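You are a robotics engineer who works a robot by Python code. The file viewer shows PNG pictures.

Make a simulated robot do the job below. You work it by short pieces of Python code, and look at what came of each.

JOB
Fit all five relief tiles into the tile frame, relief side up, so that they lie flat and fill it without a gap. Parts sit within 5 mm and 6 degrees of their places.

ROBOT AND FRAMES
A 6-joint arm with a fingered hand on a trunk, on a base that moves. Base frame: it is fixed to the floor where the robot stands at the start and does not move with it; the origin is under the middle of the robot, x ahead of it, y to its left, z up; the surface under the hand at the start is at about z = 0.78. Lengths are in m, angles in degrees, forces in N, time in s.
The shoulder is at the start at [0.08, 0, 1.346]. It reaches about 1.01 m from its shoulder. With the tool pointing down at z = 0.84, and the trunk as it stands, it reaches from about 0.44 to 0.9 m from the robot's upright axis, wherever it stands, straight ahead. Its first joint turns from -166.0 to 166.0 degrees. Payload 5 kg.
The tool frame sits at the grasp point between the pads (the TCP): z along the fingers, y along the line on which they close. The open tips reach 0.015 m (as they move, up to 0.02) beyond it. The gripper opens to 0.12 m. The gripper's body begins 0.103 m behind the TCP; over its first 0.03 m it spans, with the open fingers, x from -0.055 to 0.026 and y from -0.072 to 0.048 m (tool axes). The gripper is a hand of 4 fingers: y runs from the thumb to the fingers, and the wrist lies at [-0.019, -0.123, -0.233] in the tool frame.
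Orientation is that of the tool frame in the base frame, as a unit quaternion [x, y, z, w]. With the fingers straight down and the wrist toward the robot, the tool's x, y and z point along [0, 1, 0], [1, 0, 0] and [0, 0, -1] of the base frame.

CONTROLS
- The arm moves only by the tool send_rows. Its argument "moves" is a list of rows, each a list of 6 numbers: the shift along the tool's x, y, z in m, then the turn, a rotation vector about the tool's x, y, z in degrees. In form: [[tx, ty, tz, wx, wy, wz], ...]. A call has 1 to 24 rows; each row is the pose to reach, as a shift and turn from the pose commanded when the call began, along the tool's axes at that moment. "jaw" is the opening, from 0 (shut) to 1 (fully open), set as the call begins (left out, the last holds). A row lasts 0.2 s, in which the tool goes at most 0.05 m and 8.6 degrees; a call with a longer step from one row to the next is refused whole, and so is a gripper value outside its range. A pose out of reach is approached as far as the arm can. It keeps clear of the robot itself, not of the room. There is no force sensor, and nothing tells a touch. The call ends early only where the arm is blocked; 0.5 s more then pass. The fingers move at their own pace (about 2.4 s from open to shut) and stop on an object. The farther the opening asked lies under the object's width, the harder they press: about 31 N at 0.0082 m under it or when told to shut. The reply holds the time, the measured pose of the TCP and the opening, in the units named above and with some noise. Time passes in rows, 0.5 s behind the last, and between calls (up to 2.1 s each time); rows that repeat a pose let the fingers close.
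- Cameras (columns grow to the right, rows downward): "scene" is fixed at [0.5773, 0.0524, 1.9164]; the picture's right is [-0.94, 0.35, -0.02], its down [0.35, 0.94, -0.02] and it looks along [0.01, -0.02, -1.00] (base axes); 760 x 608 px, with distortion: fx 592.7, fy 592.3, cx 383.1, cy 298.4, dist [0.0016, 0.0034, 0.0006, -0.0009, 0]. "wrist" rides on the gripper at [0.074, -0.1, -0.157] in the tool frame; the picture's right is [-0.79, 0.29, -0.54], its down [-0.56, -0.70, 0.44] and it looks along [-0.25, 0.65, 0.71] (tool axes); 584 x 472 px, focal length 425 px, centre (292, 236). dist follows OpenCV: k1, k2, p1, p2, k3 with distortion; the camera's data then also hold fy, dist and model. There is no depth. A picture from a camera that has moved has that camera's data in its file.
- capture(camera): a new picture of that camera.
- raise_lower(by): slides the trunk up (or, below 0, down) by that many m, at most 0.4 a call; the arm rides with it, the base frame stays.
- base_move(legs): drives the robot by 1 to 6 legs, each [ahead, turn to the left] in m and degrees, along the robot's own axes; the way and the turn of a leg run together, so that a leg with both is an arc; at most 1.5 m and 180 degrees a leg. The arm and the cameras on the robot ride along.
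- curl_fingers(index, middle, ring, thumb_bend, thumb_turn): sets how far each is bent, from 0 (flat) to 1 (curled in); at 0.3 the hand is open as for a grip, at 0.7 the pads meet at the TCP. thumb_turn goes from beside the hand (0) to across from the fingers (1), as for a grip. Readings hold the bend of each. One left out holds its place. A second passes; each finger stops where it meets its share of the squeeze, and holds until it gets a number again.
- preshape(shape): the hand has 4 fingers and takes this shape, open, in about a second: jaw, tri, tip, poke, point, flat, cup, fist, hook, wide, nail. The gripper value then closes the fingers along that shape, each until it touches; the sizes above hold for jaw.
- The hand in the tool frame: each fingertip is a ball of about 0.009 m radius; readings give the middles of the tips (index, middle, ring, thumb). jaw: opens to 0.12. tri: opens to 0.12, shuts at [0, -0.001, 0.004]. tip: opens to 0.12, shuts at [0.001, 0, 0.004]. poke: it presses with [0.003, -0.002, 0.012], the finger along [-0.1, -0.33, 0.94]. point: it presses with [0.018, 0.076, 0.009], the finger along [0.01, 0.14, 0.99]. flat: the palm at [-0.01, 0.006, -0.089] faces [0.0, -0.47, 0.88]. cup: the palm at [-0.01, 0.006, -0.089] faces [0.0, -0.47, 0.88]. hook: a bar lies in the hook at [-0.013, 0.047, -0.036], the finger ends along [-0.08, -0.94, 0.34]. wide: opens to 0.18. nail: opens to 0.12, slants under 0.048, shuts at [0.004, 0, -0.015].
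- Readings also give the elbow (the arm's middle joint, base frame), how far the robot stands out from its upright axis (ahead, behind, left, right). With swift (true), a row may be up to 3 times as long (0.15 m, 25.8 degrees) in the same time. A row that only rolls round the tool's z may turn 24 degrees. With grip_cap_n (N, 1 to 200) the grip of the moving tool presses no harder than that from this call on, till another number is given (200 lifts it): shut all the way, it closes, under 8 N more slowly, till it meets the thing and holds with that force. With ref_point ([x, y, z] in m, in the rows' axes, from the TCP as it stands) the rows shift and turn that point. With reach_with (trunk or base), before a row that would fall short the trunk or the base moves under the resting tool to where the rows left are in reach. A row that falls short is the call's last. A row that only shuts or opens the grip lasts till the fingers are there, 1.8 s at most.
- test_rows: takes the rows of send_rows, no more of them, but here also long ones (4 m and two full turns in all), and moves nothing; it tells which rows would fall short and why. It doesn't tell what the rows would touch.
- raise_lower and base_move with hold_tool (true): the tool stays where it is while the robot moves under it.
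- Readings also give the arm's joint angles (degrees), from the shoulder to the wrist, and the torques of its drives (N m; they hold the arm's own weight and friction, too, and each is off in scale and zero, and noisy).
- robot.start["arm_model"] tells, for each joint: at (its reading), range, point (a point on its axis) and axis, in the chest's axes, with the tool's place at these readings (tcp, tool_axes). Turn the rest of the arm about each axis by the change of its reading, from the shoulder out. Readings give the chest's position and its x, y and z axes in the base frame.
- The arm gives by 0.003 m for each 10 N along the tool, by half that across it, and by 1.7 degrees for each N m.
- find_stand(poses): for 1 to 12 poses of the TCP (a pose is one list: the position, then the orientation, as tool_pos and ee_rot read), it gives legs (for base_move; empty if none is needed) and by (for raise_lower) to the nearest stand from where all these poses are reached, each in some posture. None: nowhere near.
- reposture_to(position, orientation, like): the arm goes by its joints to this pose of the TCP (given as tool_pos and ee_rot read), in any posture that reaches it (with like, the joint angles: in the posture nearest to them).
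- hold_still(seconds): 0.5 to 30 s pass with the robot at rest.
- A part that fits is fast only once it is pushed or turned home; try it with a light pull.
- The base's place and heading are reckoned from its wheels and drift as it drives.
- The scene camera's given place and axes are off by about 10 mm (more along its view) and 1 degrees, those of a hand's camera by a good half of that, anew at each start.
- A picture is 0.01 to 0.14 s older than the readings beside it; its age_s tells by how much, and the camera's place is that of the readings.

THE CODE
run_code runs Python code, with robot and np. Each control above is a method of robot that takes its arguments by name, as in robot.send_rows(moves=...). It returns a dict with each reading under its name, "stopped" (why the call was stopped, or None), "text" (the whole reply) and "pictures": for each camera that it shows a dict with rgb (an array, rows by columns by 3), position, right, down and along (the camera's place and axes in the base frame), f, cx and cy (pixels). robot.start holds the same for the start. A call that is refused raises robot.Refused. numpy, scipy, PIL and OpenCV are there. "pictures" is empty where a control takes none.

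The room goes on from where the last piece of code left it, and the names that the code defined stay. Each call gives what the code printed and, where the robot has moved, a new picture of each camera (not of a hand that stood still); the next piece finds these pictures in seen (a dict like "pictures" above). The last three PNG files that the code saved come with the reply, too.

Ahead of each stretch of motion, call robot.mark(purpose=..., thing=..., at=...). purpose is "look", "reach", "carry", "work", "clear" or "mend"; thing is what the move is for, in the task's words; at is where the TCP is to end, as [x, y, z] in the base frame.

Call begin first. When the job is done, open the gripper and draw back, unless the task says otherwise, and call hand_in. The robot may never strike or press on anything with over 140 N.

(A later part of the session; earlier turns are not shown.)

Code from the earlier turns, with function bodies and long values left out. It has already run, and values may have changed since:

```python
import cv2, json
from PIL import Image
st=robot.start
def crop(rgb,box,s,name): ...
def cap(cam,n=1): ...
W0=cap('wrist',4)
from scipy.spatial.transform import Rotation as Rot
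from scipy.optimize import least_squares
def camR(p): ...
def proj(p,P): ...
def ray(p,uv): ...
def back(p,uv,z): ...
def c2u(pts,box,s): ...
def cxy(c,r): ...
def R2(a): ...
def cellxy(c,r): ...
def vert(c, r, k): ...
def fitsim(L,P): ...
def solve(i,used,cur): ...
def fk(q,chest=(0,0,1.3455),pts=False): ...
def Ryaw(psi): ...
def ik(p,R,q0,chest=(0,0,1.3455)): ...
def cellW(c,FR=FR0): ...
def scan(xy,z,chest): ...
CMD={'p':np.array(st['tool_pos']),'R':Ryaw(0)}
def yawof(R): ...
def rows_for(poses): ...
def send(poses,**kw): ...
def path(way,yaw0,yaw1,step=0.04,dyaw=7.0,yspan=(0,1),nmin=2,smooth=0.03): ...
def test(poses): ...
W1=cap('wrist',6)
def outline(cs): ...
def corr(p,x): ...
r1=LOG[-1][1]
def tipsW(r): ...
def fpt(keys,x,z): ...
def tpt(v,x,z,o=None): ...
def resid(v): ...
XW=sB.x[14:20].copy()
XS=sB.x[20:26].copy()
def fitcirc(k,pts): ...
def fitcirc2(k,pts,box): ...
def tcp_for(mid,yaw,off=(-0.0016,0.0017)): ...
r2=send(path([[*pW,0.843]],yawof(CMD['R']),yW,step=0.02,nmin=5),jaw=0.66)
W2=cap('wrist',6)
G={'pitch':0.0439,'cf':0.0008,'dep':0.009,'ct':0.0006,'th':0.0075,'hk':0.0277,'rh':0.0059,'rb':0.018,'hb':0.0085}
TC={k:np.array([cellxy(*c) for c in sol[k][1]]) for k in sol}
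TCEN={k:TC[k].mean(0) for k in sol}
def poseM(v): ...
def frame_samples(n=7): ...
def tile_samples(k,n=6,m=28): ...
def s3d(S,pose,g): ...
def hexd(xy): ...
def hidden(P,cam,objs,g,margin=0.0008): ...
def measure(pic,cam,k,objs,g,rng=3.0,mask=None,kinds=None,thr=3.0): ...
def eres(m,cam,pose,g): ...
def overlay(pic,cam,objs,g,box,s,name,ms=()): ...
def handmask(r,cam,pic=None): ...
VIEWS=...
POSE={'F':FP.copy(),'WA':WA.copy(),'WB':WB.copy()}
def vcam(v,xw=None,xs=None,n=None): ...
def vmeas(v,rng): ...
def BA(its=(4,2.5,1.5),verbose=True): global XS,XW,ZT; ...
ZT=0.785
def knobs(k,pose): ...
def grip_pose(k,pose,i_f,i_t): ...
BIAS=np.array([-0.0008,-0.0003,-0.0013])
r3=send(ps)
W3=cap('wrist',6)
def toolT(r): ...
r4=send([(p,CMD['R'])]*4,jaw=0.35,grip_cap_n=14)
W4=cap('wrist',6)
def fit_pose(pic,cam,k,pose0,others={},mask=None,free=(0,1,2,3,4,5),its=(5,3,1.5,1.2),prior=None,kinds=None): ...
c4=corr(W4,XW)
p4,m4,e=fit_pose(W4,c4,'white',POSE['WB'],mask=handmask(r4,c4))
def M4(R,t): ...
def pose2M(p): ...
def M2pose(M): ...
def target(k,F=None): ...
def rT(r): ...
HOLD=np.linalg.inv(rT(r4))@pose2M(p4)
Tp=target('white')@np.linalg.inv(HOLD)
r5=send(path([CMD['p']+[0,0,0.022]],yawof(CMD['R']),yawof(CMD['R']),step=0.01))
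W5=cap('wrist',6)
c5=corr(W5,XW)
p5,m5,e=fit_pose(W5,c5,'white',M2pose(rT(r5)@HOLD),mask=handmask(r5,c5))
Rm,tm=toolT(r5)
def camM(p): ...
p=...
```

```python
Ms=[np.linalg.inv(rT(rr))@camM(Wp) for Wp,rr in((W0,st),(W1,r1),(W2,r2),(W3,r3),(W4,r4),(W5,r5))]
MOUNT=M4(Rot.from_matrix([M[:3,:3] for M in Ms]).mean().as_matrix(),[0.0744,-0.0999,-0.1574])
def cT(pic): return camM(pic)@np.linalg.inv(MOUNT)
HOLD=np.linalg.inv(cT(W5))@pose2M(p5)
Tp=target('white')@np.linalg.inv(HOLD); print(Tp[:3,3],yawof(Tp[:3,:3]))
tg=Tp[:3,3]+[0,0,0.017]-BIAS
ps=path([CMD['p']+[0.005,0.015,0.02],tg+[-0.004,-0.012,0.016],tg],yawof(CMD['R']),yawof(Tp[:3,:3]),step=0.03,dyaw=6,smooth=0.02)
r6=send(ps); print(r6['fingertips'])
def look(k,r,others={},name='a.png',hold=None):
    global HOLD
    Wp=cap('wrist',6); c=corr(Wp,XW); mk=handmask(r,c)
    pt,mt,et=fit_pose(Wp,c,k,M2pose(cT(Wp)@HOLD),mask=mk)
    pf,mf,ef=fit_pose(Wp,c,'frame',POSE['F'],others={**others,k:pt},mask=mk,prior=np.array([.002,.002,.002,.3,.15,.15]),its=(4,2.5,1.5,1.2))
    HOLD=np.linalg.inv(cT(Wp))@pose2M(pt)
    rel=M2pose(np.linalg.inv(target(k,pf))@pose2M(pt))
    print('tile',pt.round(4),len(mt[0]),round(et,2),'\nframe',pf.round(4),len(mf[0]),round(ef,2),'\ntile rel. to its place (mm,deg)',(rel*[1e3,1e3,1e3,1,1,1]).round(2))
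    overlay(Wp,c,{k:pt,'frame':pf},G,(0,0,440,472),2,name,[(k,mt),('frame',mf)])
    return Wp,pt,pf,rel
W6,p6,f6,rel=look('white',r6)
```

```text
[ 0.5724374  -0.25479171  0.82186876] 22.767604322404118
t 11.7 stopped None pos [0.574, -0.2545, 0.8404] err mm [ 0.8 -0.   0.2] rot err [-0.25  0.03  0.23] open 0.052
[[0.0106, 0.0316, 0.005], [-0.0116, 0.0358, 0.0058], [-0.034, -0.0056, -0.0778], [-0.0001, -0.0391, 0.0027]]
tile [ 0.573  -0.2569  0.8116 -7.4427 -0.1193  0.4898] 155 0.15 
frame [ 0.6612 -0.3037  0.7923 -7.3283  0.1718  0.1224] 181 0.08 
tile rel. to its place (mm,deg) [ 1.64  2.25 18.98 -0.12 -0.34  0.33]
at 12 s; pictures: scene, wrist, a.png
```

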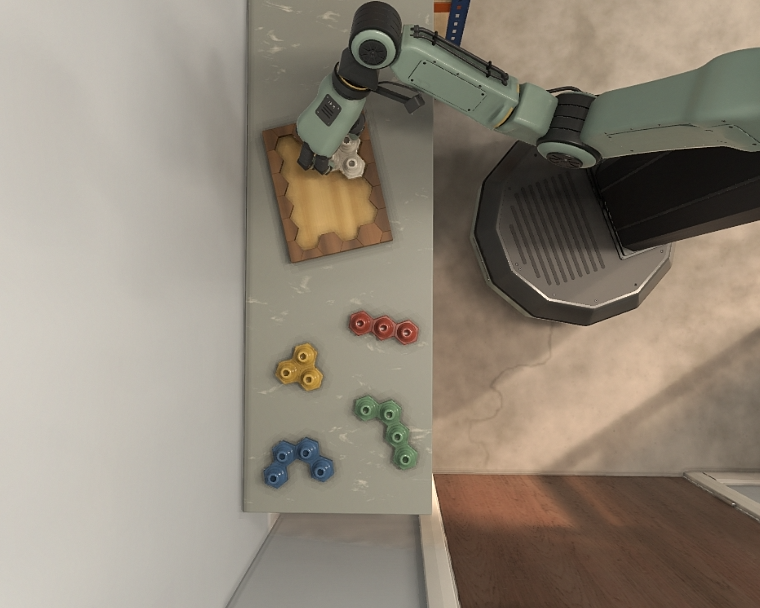

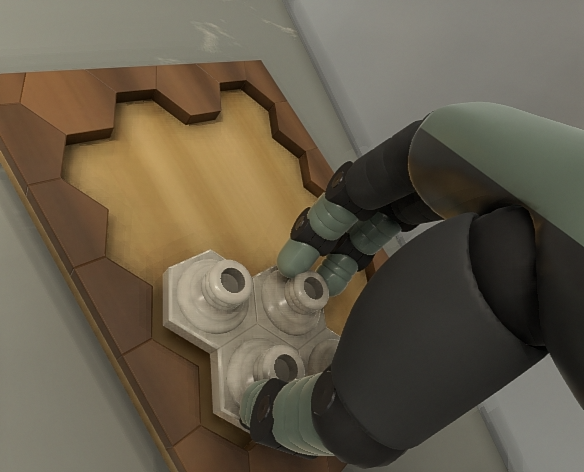

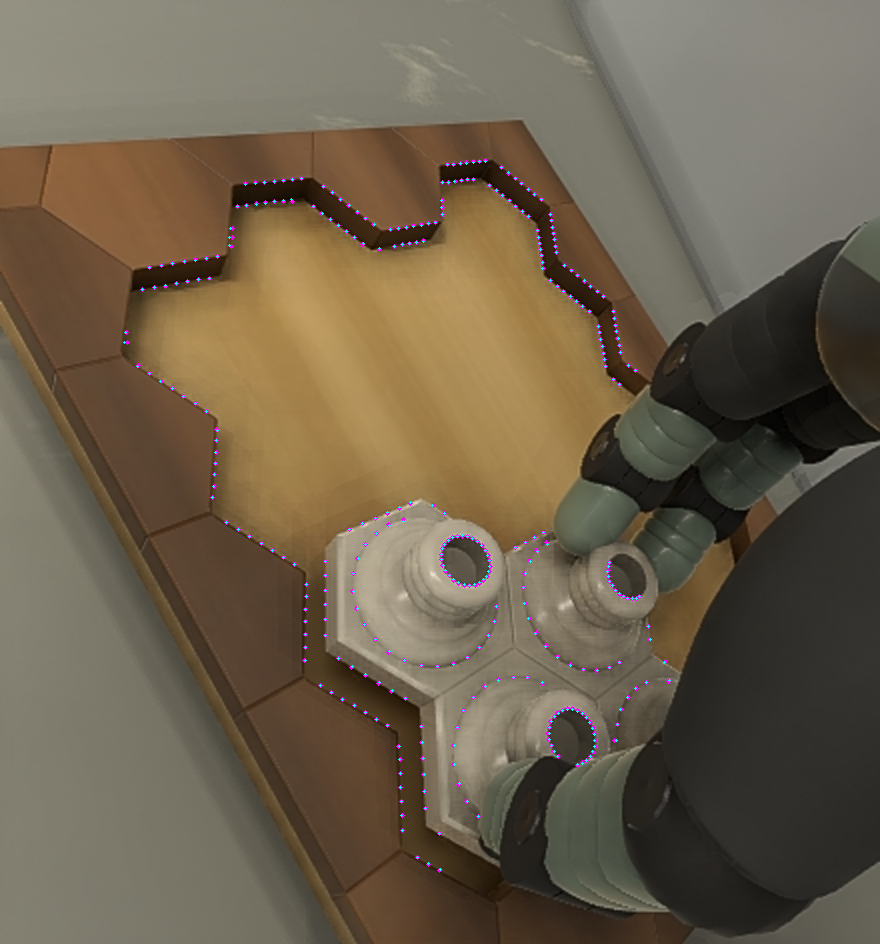

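```python
def addview(Wp,r,objs):
    v=dict(pic=Wp,objs=objs,w=True,r=r,n=np.zeros(6)); VIEWS.append(v); return v
v=addview(W6,r6,{'frame':'F'})
_hm=handmask
def handmask(r,cam,pic=None):
    m=_hm(r,cam).astype(np.uint8)
    if r['opening']<0.066: cv2.fillPoly(m,[np.array([(325,368),(270,376),(245,382),(235,420),(260,460),(330,472)])],1)
    if r.get('heldmask') is not None: m|=r['heldmask']
    return m.astype(bool)
def tilemask(k,pose,cam):
    m=np.zeros((472,584),np.uint8); R,t=poseM(pose)
    for c in TC[k]-TCEN[k]:
        P=[[*(c*G['pitch']+R2(60*j)@[rr,0]),z] for j in range(6) for rr,z in((.027,0),(.027,.009),(.014,.03))]
        cv2.fillConvexPoly(m,cv2.convexHull(proj(cam,np.array(P)@R.T+t).round().astype(np.int32)),1)
    return m
v['r']=dict(r6,heldmask=tilemask('white',p6,corr(W6,XW)))
BA((4,2,1.5))
HOLD=np.linalg.inv(cT(W6))@pose2M(p6)
W6,p6,f6,rel=look('white',r6)
def move_rel(k,pt,pf,Wp,want,n=3,level=True,**kw):
    """move so that the tile sits at want=(x,y,z mm, yaw deg) relative to its place"""
    D=target(k,pf)@pose2M(np.array([want[0]/1e3,want[1]/1e3,want[2]/1e3,want[3],0,0]))@np.linalg.inv(pose2M(pt))
    Tn=cT(Wp); T1=D@Tn; dp=T1[:3,3]-Tn[:3,3]; rv=Rot.from_matrix(D[:3,:3]).as_rotvec()
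    print('move',(dp*1e3).round(2),np.degrees(rv).round(2))
    ps=[]
    for i in range(1,n+1):
        u=np.sin(i/n*np.pi/2); ul=min(1,u*1.5)
        ps.append((CMD['p']+dp*[ul,ul,u],Rot.from_rotvec(rv*ul).as_matrix()@CMD['R']))
    return send(ps,**kw)
r7=move_rel('white',p6,f6,W6,(0.3,0.5,12,0))
W7,p7,f7,rel=look('white',r7)
```

```text
XW [-0.001   0.0018  0.0035 -0.4278 -0.1607 -0.4783] [0.0004 0.0004 0.0009 0.0814 0.0765 0.1056]
XS [-0.0009  0.0016  0.0047  0.0639  0.0799 -0.335 ]
{'pitch': 43.91, 'cf': 0.56, 'dep': 9.66, 'ct': 0.72, 'th': 8.05, 'hk': 28.57, 'rh': 5.77, 'rb': 18.04, 'hb': 8.87} [0.12 0.07 0.07 0.15 0.72 0.41 0.03 0.07 0.43]
table 0.7834 0.0012
F [ 0.6623 -0.3037  0.7915 -7.4505  0.      0.    ]
WA [  0.4652  -0.4055   0.7834 -50.8283   0.       0.    ]
WB [  0.4905  -0.4565   0.7834 -52.0812   0.       0.    ]
red [ 0.6091  0.0807  0.7834 58.5229  0.      0.    ]
yellow [ 0.7825  0.0996  0.7834 53.8786  0.      0.    ]
green [   0.6634    0.262     0.7834 -180.4572    0.        0.    ]
blue [ 0.8493  0.263   0.7834 77.9638  0.      0.    ]
{'red': (77, 0.1), 'yellow': (84, 0.19), 'green': (112, 0.2), 'blue': (112, 0.12)} [0. 0. 0. 0. 0. 0.]
{'frame': (88, 0.24), 'white': (112, 0.2)} [0. 0. 0. 0. 0. 0.]
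{'frame': (10, 0.1)} [ 0.    0.11 -0.06 -0.02 -0.   -0.  ]
{'frame': (117, 0.05), 'white': (240, 0.1)} [-0.   -0.09  0.16 -0.01 -0.    0.02]
{'frame': (75, 0.07), 'white': (130, 0.11)} [ 0.09  0.78 -0.18 -0.04 -0.01  0.04]
{'frame': (11, 0.05), 'white': (182, 0.12)} [ 0.51 -0.53 -0.04  0.05  0.03 -0.04]
{'white': (84, 0.19)} [0. 0. 0. 0. 0. 0.]
{'frame': (183, 0.08)} [-0.16 -0.19  0.18  0.01  0.02 -0.01]
tile [ 0.5742 -0.2569  0.8105 -7.5503 -0.1944  0.4326] 145 0.14 
frame [ 0.6622 -0.3039  0.7915 -7.4416  0.0671  0.0474] 181 0.08 
tile rel. to its place (mm,deg) [ 1.71  2.28 18.87 -0.11 -0.31  0.35]
move [-1.84 -1.71 -6.86] [ 0.26 -0.39  0.11]
t 12.9 stopped None pos [0.5702, -0.257, 0.8336] err mm [-1.2 -0.8  0.3] rot err [ 0.09  0.29 -0.03] open 0.052
tile [ 0.5723 -0.2578  0.8041 -7.5318  0.195   0.2051] 137 0.14 
frame [ 0.6628 -0.3034  0.7929 -6.9924  0.1796  0.5345] 174 0.15 
tile rel. to its place (mm,deg) [-0.42  1.36 10.16 -0.54  0.06 -0.33]
at 13 s; pictures: scene, wrist, a.png
```

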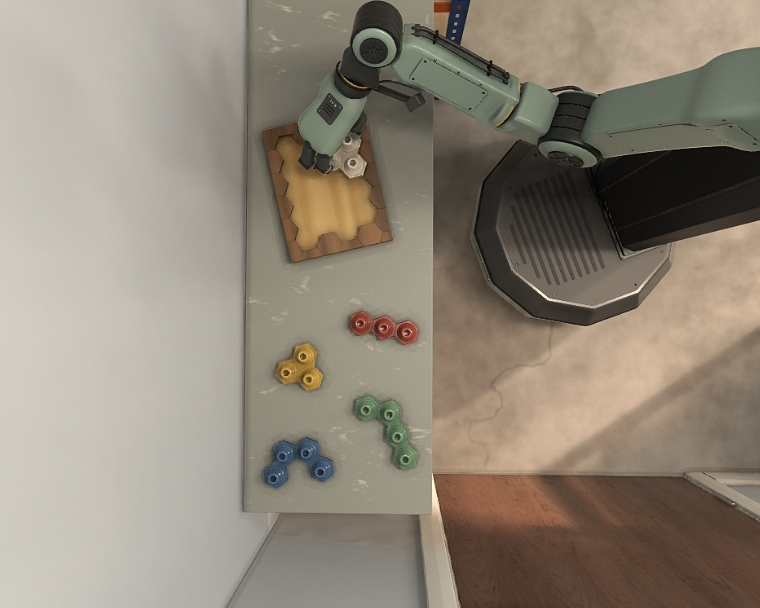

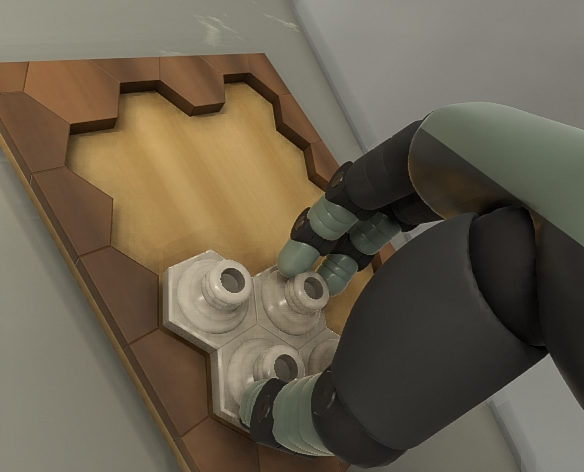

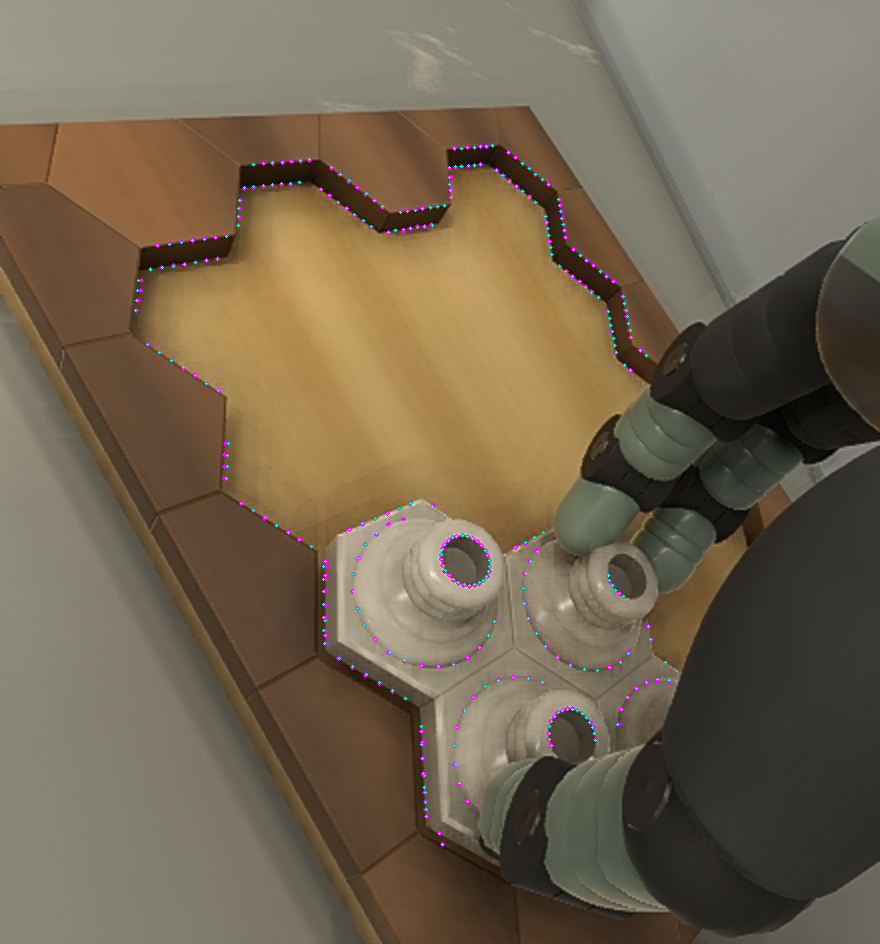

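```python
def look(k,r,others={},name='a.png',Wp=None,quiet=False):
    global HOLD
    Wp=cap('wrist',6) if Wp is None else Wp
    c=corr(Wp,XW); mk=handmask(r,c)
    pt,mt,et=fit_pose(Wp,c,k,M2pose(cT(Wp)@HOLD),mask=mk,its=(4,2.5,1.5,1.2))
    mk2=mk|cv2.dilate(tilemask(k,pt,c),np.ones((9,9),np.uint8)).astype(bool)
    F0=POSE['F'].copy(); pf=F0.copy()
    rels={j:np.linalg.inv(pose2M(F0))@pose2M(p) for j,p in others.items()}
    def allp(pf): return {'frame':pf,**{j:M2pose(pose2M(pf)@M) for j,M in rels.items()}}
    for rng in(5,3,1.5,1.2):
        o=allp(pf); ms={j:measure(Wp,c,j,{**o,k:pt},G,rng,mk2,kinds=None if j=='frame' else(2,3)) for j in o}
        def f(x):
            o=allp(x); return np.r_[np.concatenate([eres(m,c,o[j],G) for j,m in ms.items()])/0.3,(x-F0)/np.array([.002,.002,.002,.3,.15,.15])]
        pf=least_squares(f,pf,loss='cauchy',f_scale=max(1,rng/2),x_scale=[.001,.001,.001,1,1,1]).x
    o=allp(pf)
    HOLD=np.linalg.inv(cT(Wp))@pose2M(pt)
    rel=M2pose(np.linalg.inv(target(k,pf))@pose2M(pt))
    print('tile',pt.round(4),len(mt[0]),round(et,2),'\nframe',pf.round(4),{j:(len(m[0]),round(float(np.median(np.abs(eres(m,c,o[j],G)))),2)) for j,m in ms.items() if len(m[0])},'\ntile rel. to its place (mm,deg)',(rel*[1e3,1e3,1e3,1,1,1]).round(2))
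    overlay(Wp,c,{k:pt,**o},G,(0,0,440,472),2,name,[(k,mt)]+list(ms.items()))
    return Wp,pt,pf,rel
_=look('white',r6,Wp=W6)
W7,p7,f7,rel=look('white',r7,Wp=W7)
crop(W7['rgb'],(120,230,300,472),4,'b.png')
```

```text
tile [ 0.5742 -0.257   0.8105 -7.5513 -0.1954  0.43  ] 145 0.14 
frame [ 0.6622 -0.3039  0.7915 -7.4413  0.0672  0.0478] {'frame': (181, 0.08)} 
tile rel. to its place (mm,deg) [ 1.71  2.28 18.87 -0.11 -0.31  0.34]
tile [ 0.5723 -0.2578  0.8041 -7.5312  0.1953  0.2062] 137 0.14 
frame [ 0.6625 -0.3028  0.7926 -7.3976 -0.0102  0.0172] {'frame': (160, 0.07)} 
tile rel. to its place (mm,deg) [-0.22  0.14 11.5  -0.13  0.18  0.21]
at 13 s; pictures: a.png, b.png
```

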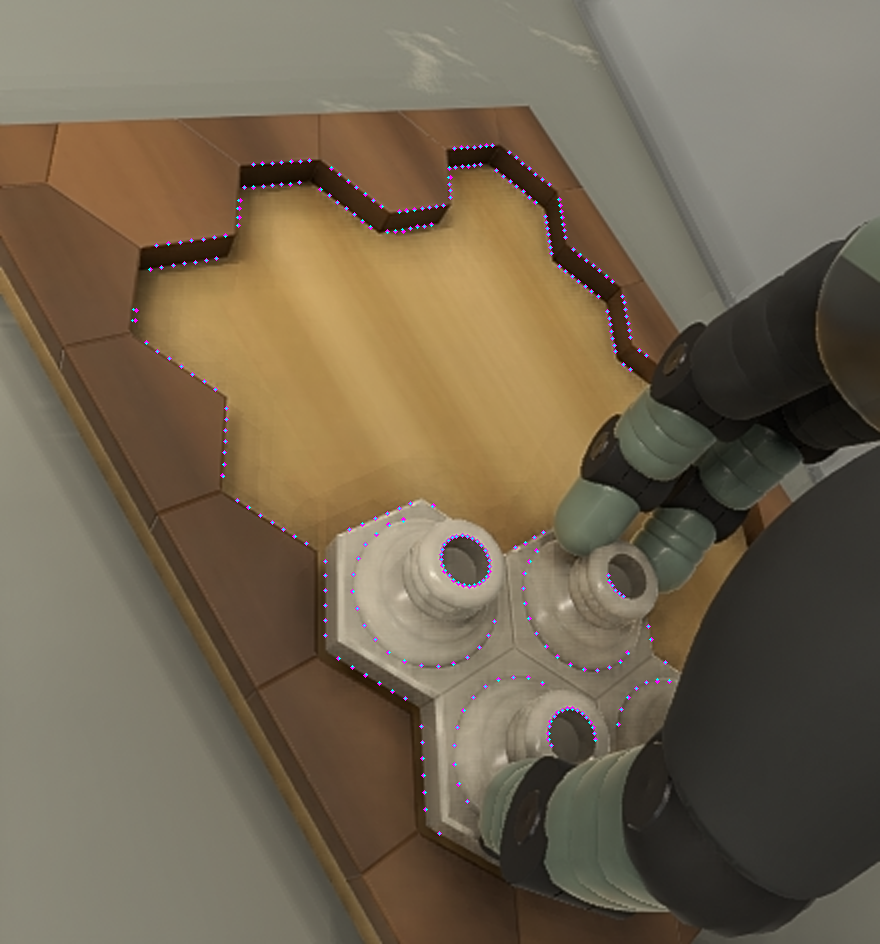

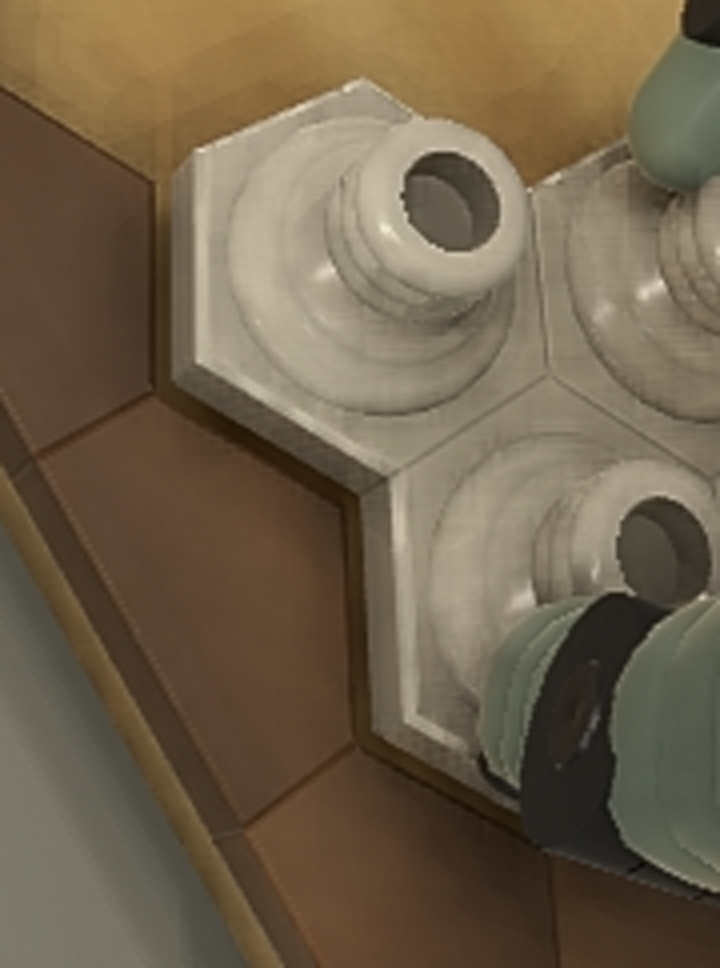

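```python
r8=move_rel('white',p7,f7,W7,(-0.1,-0.1,-0.2,0),n=4)
W8,p8,f8,rel=look('white',r8); print(r8['fingertips'],r8['joint torques'],r7['joint torques'])
```

```text
move [ -0.02  -0.14 -11.71] [-0.21 -0.19  0.13]
t 13.9 stopped None pos [0.5713, -0.2583, 0.8244] err mm [-0.1 -2.   2.8] rot err [ 0.01 -0.16 -0.17] open 0.0525
tile [ 0.5722 -0.2592  0.7943 -7.5475 -0.0094 -0.169 ] 131 0.15 
frame [ 0.662  -0.3042  0.7914 -7.3472  0.0382  0.0077] {'frame': (155, 0.07)} 
tile rel. to its place (mm,deg) [ 0.19  0.2   2.82 -0.2  -0.02 -0.18]
[[0.0106, 0.0316, 0.005], [-0.0116, 0.0358, 0.0058], [-0.034, -0.0056, -0.0778], [-0.0001, -0.0391, 0.0027]] [1.78, 16.42, -0.16, 4.93, 0.48, 1.17, -0.26] [0.98, 18.98, -0.73, 7.72, 1.09, 1.04, -0.14]
at 14 s; pictures: scene, wrist, a.png
```

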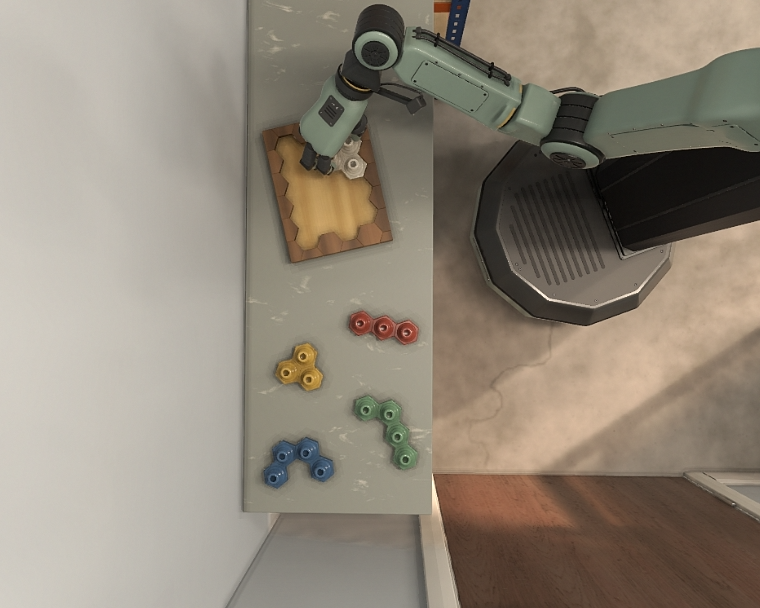

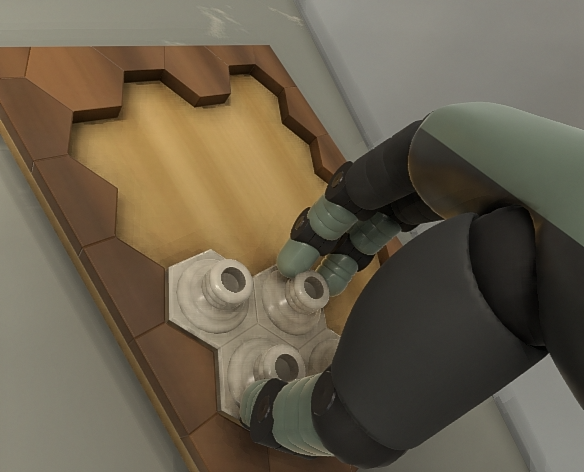

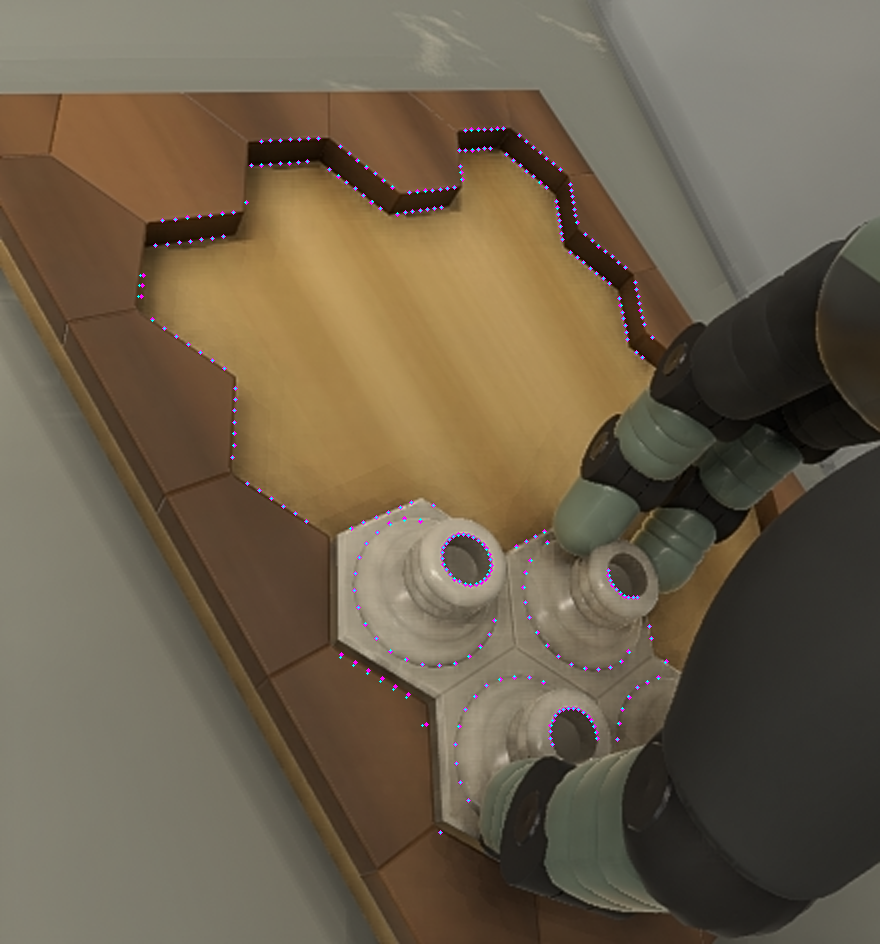

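```python
def vert_height(cam,uv_top,ztop,uv_low):
    P=back(cam,uv_top,ztop)[0]
    s=least_squares(lambda z:(proj(cam,[P[0],P[1],z[0]])[0]-np.array(uv_low)),[ztop-.01]); return s.x[0].round(4),s.fun.round(2)
c2=vcam(VIEWS[4]); zt=POSE['F'][2]+G['dep']; u=c2u([(447,941),(429,977),(412,1007)],(0,0),4)
print('rim',zt,'mid',vert_height(c2,u[0],zt,u[1]),'table',vert_height(c2,u[0],zt,u[2]))
c1=vcam(VIEWS[3]); u=c2u([(328,1092),(318,1115),(307,1137)],(0,0),4)
print('mid',vert_height(c1,u[0],zt,u[1]),'table',vert_height(c1,u[0],zt,u[2]))
print('knob top on table',ZT+G['hk'],'now',knobs('white',p8)[:,2], 'floor',f8[2])
crop(W8['rgb'],(120,230,340,472),4,'b.png')
print((knobs('white',p8)-cT(W8)[:3,3])@cT(W8)[:3,:3]*1e3)
```

```text
rim 0.8012085639752827 mid (np.float64(0.791), array([-0.39, -0.22])) table (np.float64(0.7817), array([-0.33, -0.18]))
mid (np.float64(0.7924), array([-0.36, -0.18])) table (np.float64(0.7832), array([-0.42, -0.22]))
knob top on table 0.81195709195772 now [0.8228231  0.82293019 0.8228132  0.82292029] floor 0.7914351440697329
[[ 35.63202407  -0.06703111   1.66218359]
 [ -2.5468788   21.62381122   1.87714933]
 [ -2.24316132 -22.28350113   1.40475799]
 [-40.42206419  -0.5926588    1.61972373]]
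at 14 s; pictures: b.png
```

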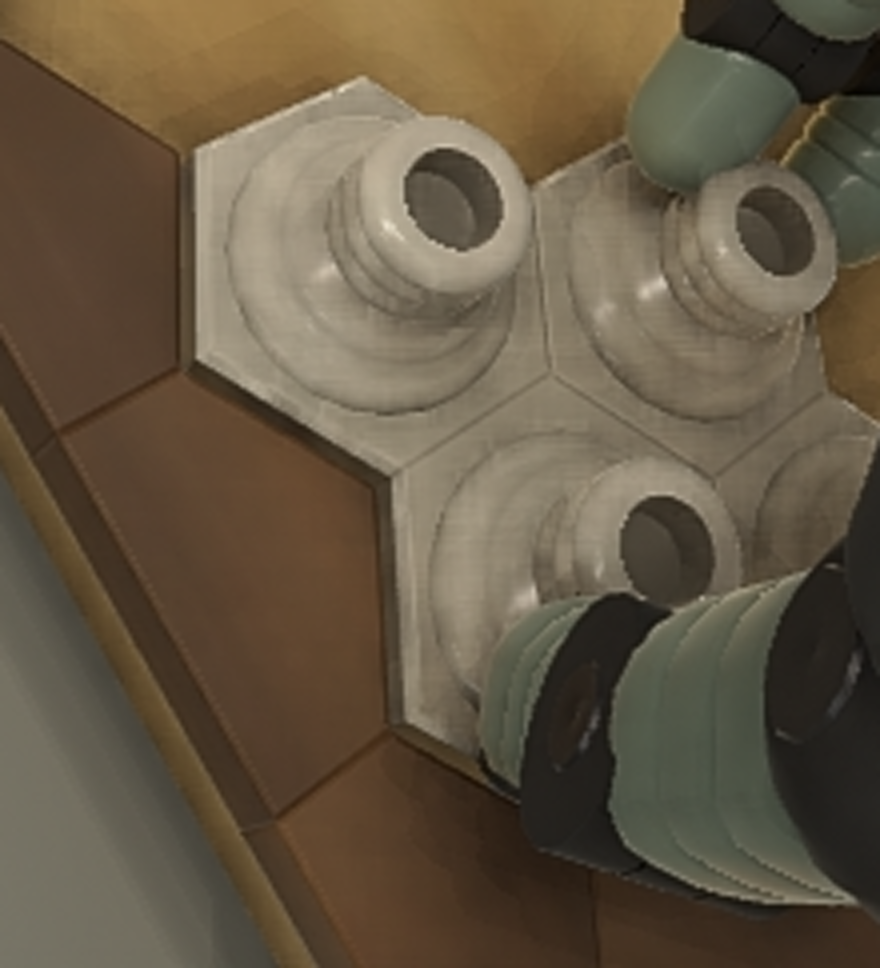

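```python
ZSEAT=2.7
def release(k,jaw,up=0.04,ease=0.002):
    p=CMD['p']+[0,0,ease]; R=CMD['R']
    robot.mark(purpose='clear',thing=k+' relief tile',at=[float(a) for a in p+[0,0,up]])
    return send([(p,R)]*3+[(p+[0,0,up*u],R) for u in(.15,.5,1)],jaw=jaw)
r9=release('white',0.62)
K=knobs('red',POSE['red']); d=K[0]-K[2]; yR=np.degrees(np.arctan2(d[1],d[0]))+90
pR=tcp_for(K[1,:2],yR,(-0.0005,0.001)); print(pR,yR)
robot.mark(purpose='reach',thing='red relief tile',at=[*map(float,pR),0.812])
ps=path([[*(CMD['p'][:2]*.7+pR*.3),0.885],[*(CMD['p'][:2]*.15+pR*.85),0.88],[*pR,0.852]],yawof(CMD['R']),yR,step=0.045)
r10=send(ps,jaw=0.32); print(r10['fingertips'])
W10=cap('wrist',6); S10=cap('scene',6)
crop(S10['rgb'],(250,95,405,275),5,'a.png')
```

```text
t 15.5 stopped None pos [0.5713, -0.2555, 0.8636] err mm [-0.1  0.8 -0. ] rot err [ 0.01 -0.16 -0.17] open 0.0745
[0.60815853 0.08010894] 58.52292778069561
t 17.8 stopped None pos [0.6075, 0.0803, 0.8526] err mm [-0.7  0.2  0.6] rot err [-0.05  0.25 -0.1 ] open 0.0389
[[0.0107, 0.0279, 0.0055], [-0.012, 0.0277, 0.0054], [-0.0331, -0.0079, -0.0659], [0.0003, -0.0293, 0.0024]]
at 18 s; pictures: scene, wrist, a.png
```

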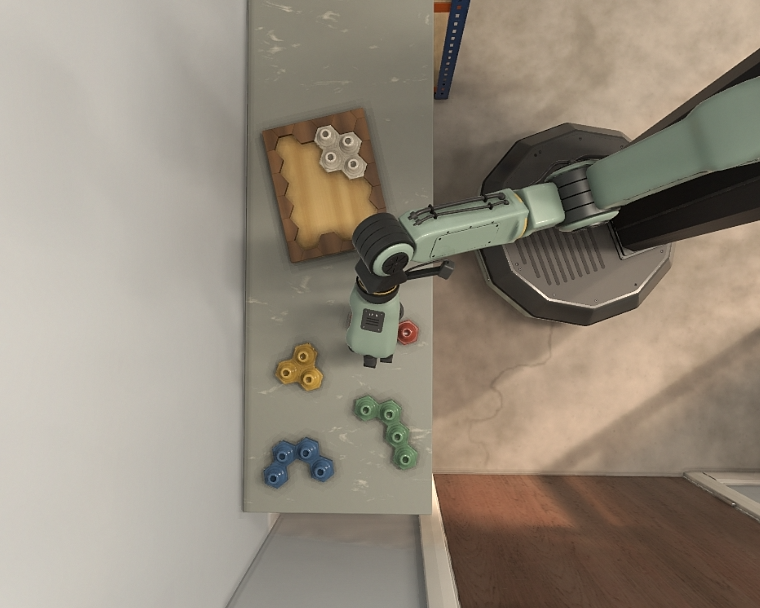

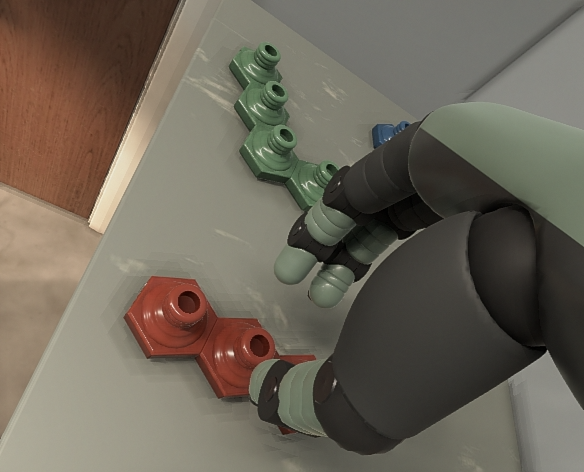

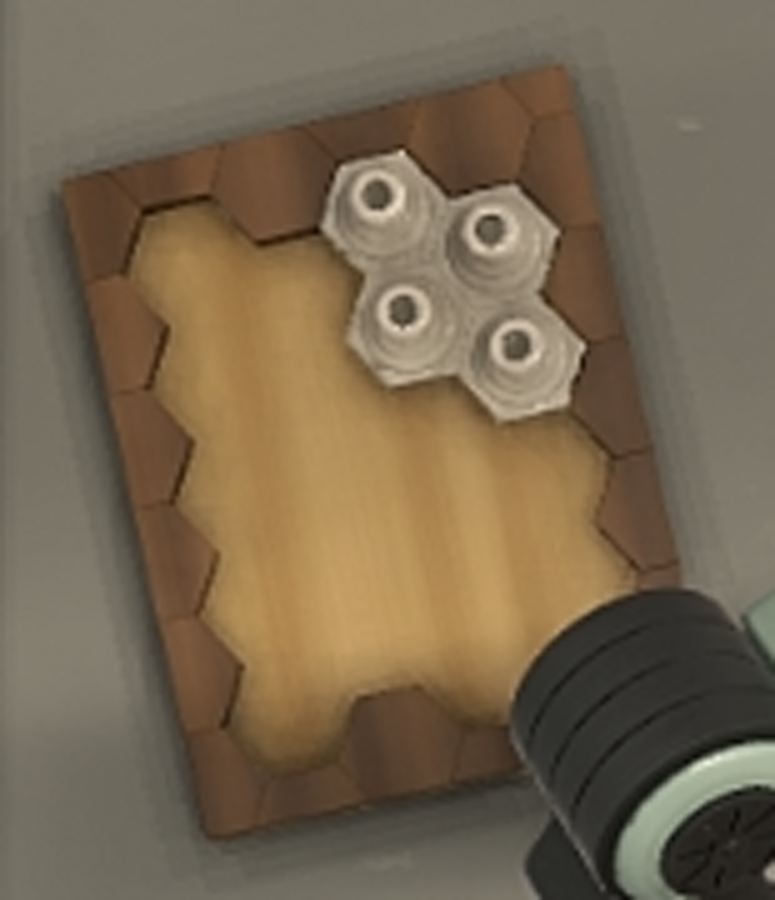

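```python
def handmask(r,cam,pic=None):
    m=np.zeros((472,584),np.uint8)
    cv2.fillPoly(m,[np.array([(584,110),(470,95),(420,112),(345,150),(322,195),(365,265),(338,325),(322,360),(310,420),(340,460),(400,472),(584,472)])],1)
    T=tipsW(r)
    for i in(0,1,3):
        t=T[i]; u=proj(cam,t)[0]; rad=cam['f']*0.009/((t-cam['position'])@cam['along']); c=tuple(u.round().astype(int).tolist())
        if i<3:
            cv2.circle(m,c,int(rad+2),1,-1); cv2.line(m,(c[0]+14,c[1]-18),(c[0]+55,c[1]-70),1,int(2*rad+8))
        else:
            cv2.circle(m,c,int(rad+6),1,-1); cv2.line(m,(c[0]+16,c[1]+2),(345,int(405+0.35*(c[1]-400))),1,82)
    if r.get('heldmask') is not None: m|=r['heldmask']
    return m.astype(bool)
c=corr(W10,XW); mk=handmask(r10,c)
im=W10['rgb'].copy(); im[mk]=im[mk]//2+np.array([0,0,100],np.uint8); Image.fromarray(im).save('b.png')
for k in('red','green'):
    p,m,e=fit_pose(W10,c,k,POSE[k],mask=mk,free=(0,1,3),its=(7,4,2,1.2)); print(k,p.round(4),(p-POSE[k]).round(4),len(m[0]),e)
    p_,m,e=fit_pose(W10,c,k,p,mask=mk,free=(0,1,2,3),its=(2,1.2)); print(k,p_.round(4),len(m[0]),e); POSE[k]=p
POSE['iwhite']=M2pose(target('white')); POSE['iwhite'][2]+=ZSEAT/1e3
s=corr(S10,XS); p,m,e=fit_pose(S10,s,'white',POSE['iwhite'],free=(0,1,3),its=(2,1.5),kinds=(2,)); print('white in frame',(M2pose(np.linalg.inv(target('white'))@pose2M(p))*[1e3,1e3,1e3,1,1,1]).round(2))
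v10=addview(W10,r10,{'red':'red','green':'green'})
VIEWS[0]['objs']={k:k for k in('red','yellow','green','blue')}
v=addview(W7,dict(r7,heldmask=cv2.dilate(tilemask('white',p7,corr(W7,XW)),np.ones((9,9),np.uint8))),{'frame':'F'})
v=addview(W8,dict(r8,heldmask=cv2.dilate(tilemask('white',p8,corr(W8,XW)),np.ones((9,9),np.uint8))),{'frame':'F'})
BA((4,2,1.5))
overlay(W10,vcam(v10),{k:POSE[k] for k in('red','green')},G,(100,30,360,440),2.5,'a.png',list(v10['m'].items()))
```

```text
red [ 0.6091  0.0804  0.7834 58.5216  0.      0.    ] [-0.     -0.0003  0.     -0.0014  0.      0.    ] 123 0.17023795528062965
red [ 0.6095  0.0806  0.7825 58.5078  0.      0.    ] 123 0.10487305728245447
green [   0.6632    0.2599    0.7834 -180.4874    0.        0.    ] [-0.0002 -0.0021  0.     -0.0301  0.      0.    ] 204 0.19028491261766547
green [   0.6641    0.2611    0.7823 -180.4402    0.        0.    ] 204 0.13676563516181334
white in frame [-0.49  0.13  2.7   0.05  0.    0.  ]
XW [-0.0011  0.0018  0.0036 -0.4348 -0.1421 -0.4575] [0.0003 0.0003 0.0008 0.0529 0.0538 0.062 ]
XS [-0.0007  0.0053  0.0062  0.2496  0.046  -0.2767]
{'pitch': 43.95, 'cf': 0.56, 'dep': 9.68, 'ct': 0.84, 'th': 8.69, 'hk': 29.15, 'rh': 5.78, 'rb': 18.04, 'hb': 9.51} [0.09 0.05 0.05 0.12 0.55 0.32 0.02 0.06 0.34]
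table 0.7825 0.001
F [ 0.6625 -0.3038  0.7915 -7.458   0.      0.    ]
WA [  0.4653  -0.4056   0.7825 -50.8645   0.       0.    ]
WB [  0.4906  -0.4567   0.7825 -52.1059   0.       0.    ]
red [ 0.6096  0.0808  0.7825 58.4912  0.      0.    ]
yellow [ 0.7828  0.0992  0.7825 53.8672  0.      0.    ]
green [   0.6642    0.2614    0.7825 -180.4543    0.        0.    ]
blue [ 0.8496  0.2623  0.7825 77.9273  0.      0.    ]
{'red': (78, 0.1), 'yellow': (84, 0.21), 'green': (111, 0.2), 'blue': (112, 0.12)} [0. 0. 0. 0. 0. 0.]
{'frame': (89, 0.23), 'white': (112, 0.21)} [0. 0. 0. 0. 0. 0.]
{'frame': (10, 0.1)} [ 0.01  0.1  -0.06 -0.02 -0.   -0.  ]
{'frame': (116, 0.06), 'white': (244, 0.1)} [-0.03 -0.01  0.16  0.   -0.01  0.02]
{'frame': (75, 0.07), 'white': (135, 0.12)} [ 0.05  0.84 -0.17 -0.04 -0.01  0.05]
{'frame': (11, 0.04), 'white': (181, 0.11)} [ 0.51 -0.49 -0.02  0.05  0.03 -0.04]
{'white': (84, 0.21)} [0. 0. 0. 0. 0. 0.]
{'frame': (189, 0.09)} [-0.17 -0.18  0.14  0.02  0.02 -0.03]
{'red': (124, 0.09), 'green': (209, 0.13)} [ 0.23 -0.24 -0.49  0.05  0.02 -0.02]
{'frame': (164, 0.09)} [-0.05  0.79  0.26 -0.07  0.   -0.02]
{'frame': (158, 0.09)} [-0.03 -0.68  0.23 -0.01 -0.    0.03]
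at 18 s; pictures: b.png, a.png
```

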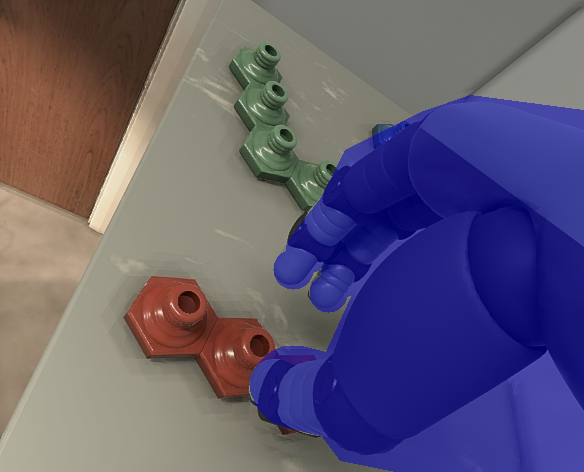

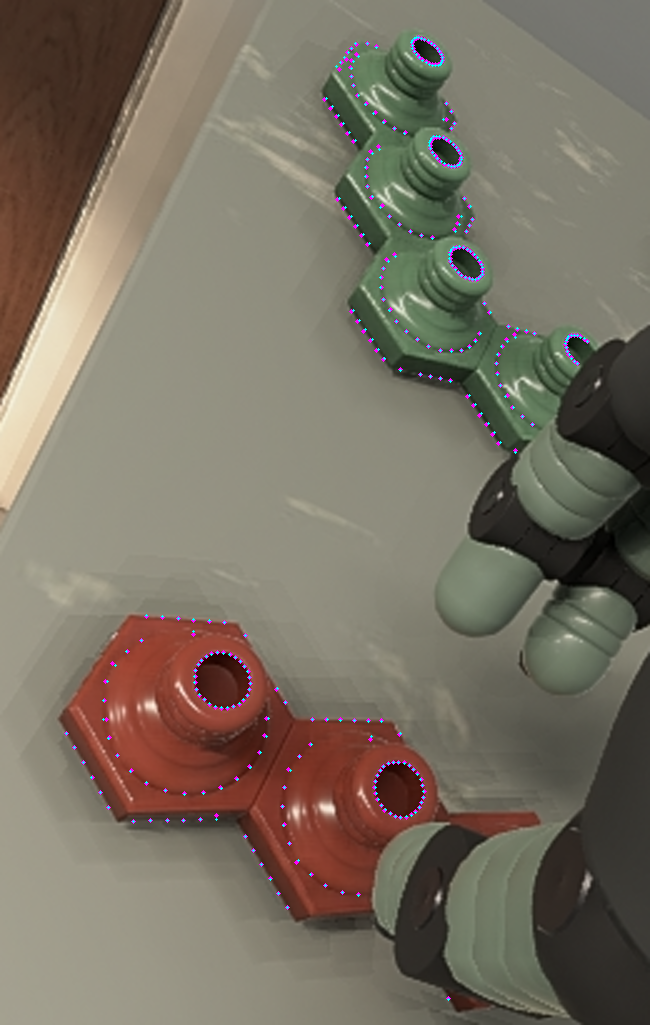

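```python
HSEAT=0.0314
def bias_now(Wp): return cT(Wp)[:3,3]-CMD['p']
print('bias',bias_now(W10)*1e3)
ZG=0.8112
def intool(k,p,Wp):
    T=cT(Wp); return ((knobs(k,p)-T[:3,3])@T[:3,:3]*1e3).round(1)
K=knobs('red',POSE['red']); d=K[0]-K[2]; yR=np.degrees(np.arctan2(d[1],d[0]))+90
pR=tcp_for(K[1,:2],yR,(-0.0006,0.0005))
r11=send(path([[*pR,ZG]],yawof(CMD['R']),yR,step=0.014))
W11=cap('wrist',4); c=corr(W11,XW); p11,m,e=fit_pose(W11,c,'red',POSE['red'],mask=handmask(r11,c),free=(0,1,2,3)); kt=intool('red',p11,W11); print(kt,len(m[0]),e)
if e<0.3 and np.abs(kt[1]-[-.6,.5,-.5]).max()<2.5:
    r12=send([(CMD['p'],CMD['R'])]*3,jaw=0.0,grip_cap_n=14); print(r12['fingertips'])
    W12=cap('wrist',4); c=corr(W12,XW); p12,m,e=fit_pose(W12,c,'red',p11,mask=handmask(r12,c)); print(p12.round(4),intool('red',p12,W12),len(m[0]),e)
    overlay(W12,c,{'red':p12},G,(100,180,380,450),3,'a.png',[('red',m)])
```

```text
bias [-0.92628878  1.79154352  0.61091594]
t 19.1 stopped None pos [0.6085, 0.0783, 0.8118] err mm [-0.3 -2.3  0.6] rot err [ 0.03  0.11 -0.07] open 0.0389
[[-45.2   0.7   0.4]
 [ -1.3   0.7   0.6]
 [ 42.7   0.6   0.8]] 111 0.17808198487441232
t 21.4 stopped None pos [0.6087, 0.0786, 0.8122] err mm [-0.1 -2.   1. ] rot err [ 0.17  0.19 -0.18] open 0.0125
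[[0.0107, 0.0106, 0.005], [-0.0109, 0.014, 0.0047], [-0.0331, -0.0072, -0.0761], [0.0002, -0.0187, 0.0031]]
[ 0.6092  0.0775  0.7822 60.1258  0.5438  0.8193] [[-45.6  -0.6   0.9]
 [ -1.6  -2.    0.4]
 [ 42.3  -3.5  -0.2]] 81 0.09820698593141028
at 21 s; pictures: scene, wrist, a.png
```

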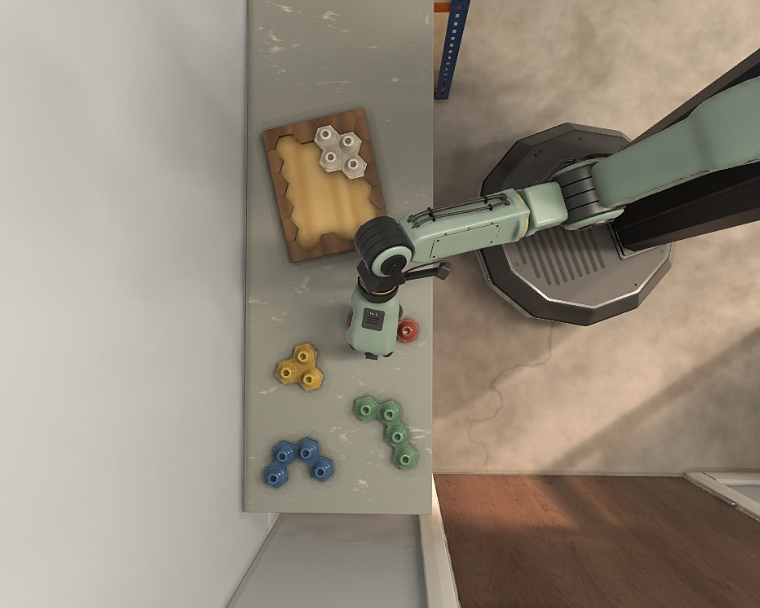

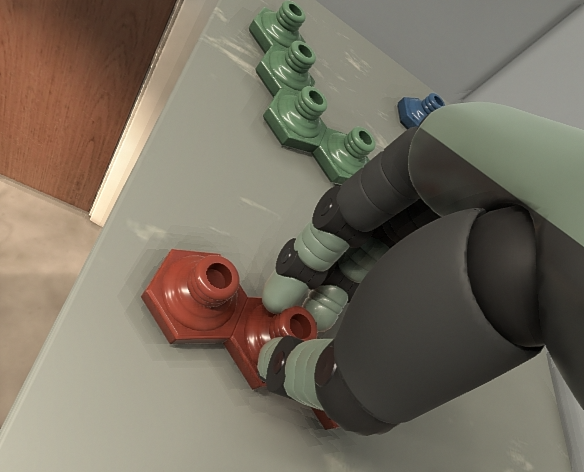

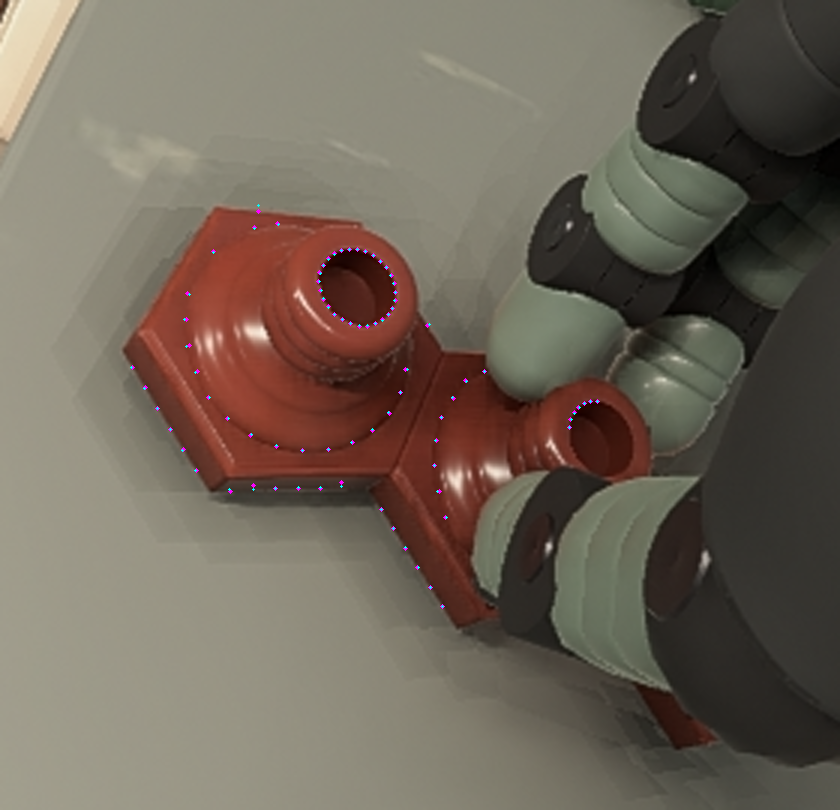

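```python
_measure=measure
def measure(pic,cam,k,objs,g,rng=3.0,mask=None,kinds=None,thr=3.0):
    if mask is None or k=='frame' or (kinds is not None and 2 not in kinds): return _measure(pic,cam,k,objs,g,rng,mask,kinds,thr)
    a=_measure(pic,cam,k,objs,g,rng,cv2.erode(mask.astype(np.uint8),np.ones((13,13),np.uint8)).astype(bool),(2,),thr)
    rest=[j for j in((3,4,5) if kinds is None else kinds) if j!=2]
    if not rest: return a
    b=_measure(pic,cam,k,objs,g,rng,mask,rest,thr)
    return tuple(np.concatenate([x,y]) for x,y in zip(a,b))
c=corr(W12,XW); p12,m,e=fit_pose(W12,c,'red',p12,mask=handmask(r12,c),its=(2,1.2)); print(p12.round(4),len(m[0]),e)
HOLD=np.linalg.inv(cT(W12))@pose2M(p12)
def seatpose(k,dx=0,dy=0):
    p=M2pose(target(k)@M4(np.eye(3),[dx/1e3,dy/1e3,HSEAT-G['hk']])); return p
PLACED={'white':seatpose('white',-0.3,0.1)}
def place_tcp(k,relz):
    h=M2pose(M4(Ryaw(0),[0,0,0])@HOLD); h[4:]=0     # in-hand pose without its tilt
    H=np.linalg.inv(M4(Ryaw(0),[0,0,0]))@pose2M(h)
    T=target(k)@np.linalg.inv(H); return T[:3,3]+[0,0,relz/1e3],yawof(T[:3,:3])
tg,yw=place_tcp('red',19); print(tg,yw)
robot.mark(purpose='carry',thing='red relief tile',at=[float(a) for a in tg-[0,0,.017]])
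p0=CMD['p']
ps=path([p0+[0,0,0.03],[*(p0[:2]*.85+tg[:2]*.15),0.872],[*(p0[:2]*.08+tg[:2]*.92),0.872],[*tg[:2],0.86],tg],yawof(CMD['R']),yw,step=0.035,dyaw=6,yspan=(.08,.85),smooth=0.02)
test(ps)
r13=send(ps); print(r13['fingertips'])
W13,p13,f13,rel=look('red',r13,PLACED)
```

```text
[ 0.6092  0.0775  0.7821 60.1275  0.4939  0.8374] 87 0.09441655117991679
[ 0.67040437 -0.25928342  0.8400482 ] -9.295886184862443
17 every row is in reach
fingertips at the last pose, as now bent (base frame): [[0.682, -0.251, 0.835], [0.682, -0.273, 0.835], [0.658, -0.291, 0.916], [0.651, -0.257, 0.837]]
t 25.3 stopped None pos [0.6711, -0.2588, 0.8397] err mm [ 0.7  0.5 -0.3] rot err [-0.07  0.09 -0.04] open 0.0118
[[0.0116, 0.0093, 0.005], [-0.0119, 0.0128, 0.0032], [-0.033, -0.0054, -0.0777], [-0.0002, -0.0179, 0.0021]]
tile [ 0.6673 -0.2596  0.8095 -4.882   1.4041  4.2407] 92 0.14 
frame [ 0.6618 -0.3027  0.7907 -7.5148 -0.1895  0.3666] {'frame': (57, 0.08), 'white': (2, 0.1)} 
tile rel. to its place (mm,deg) [-0.24 -0.49 18.98  2.64  1.07  4.05]
at 25 s; pictures: scene, wrist, a.png
```

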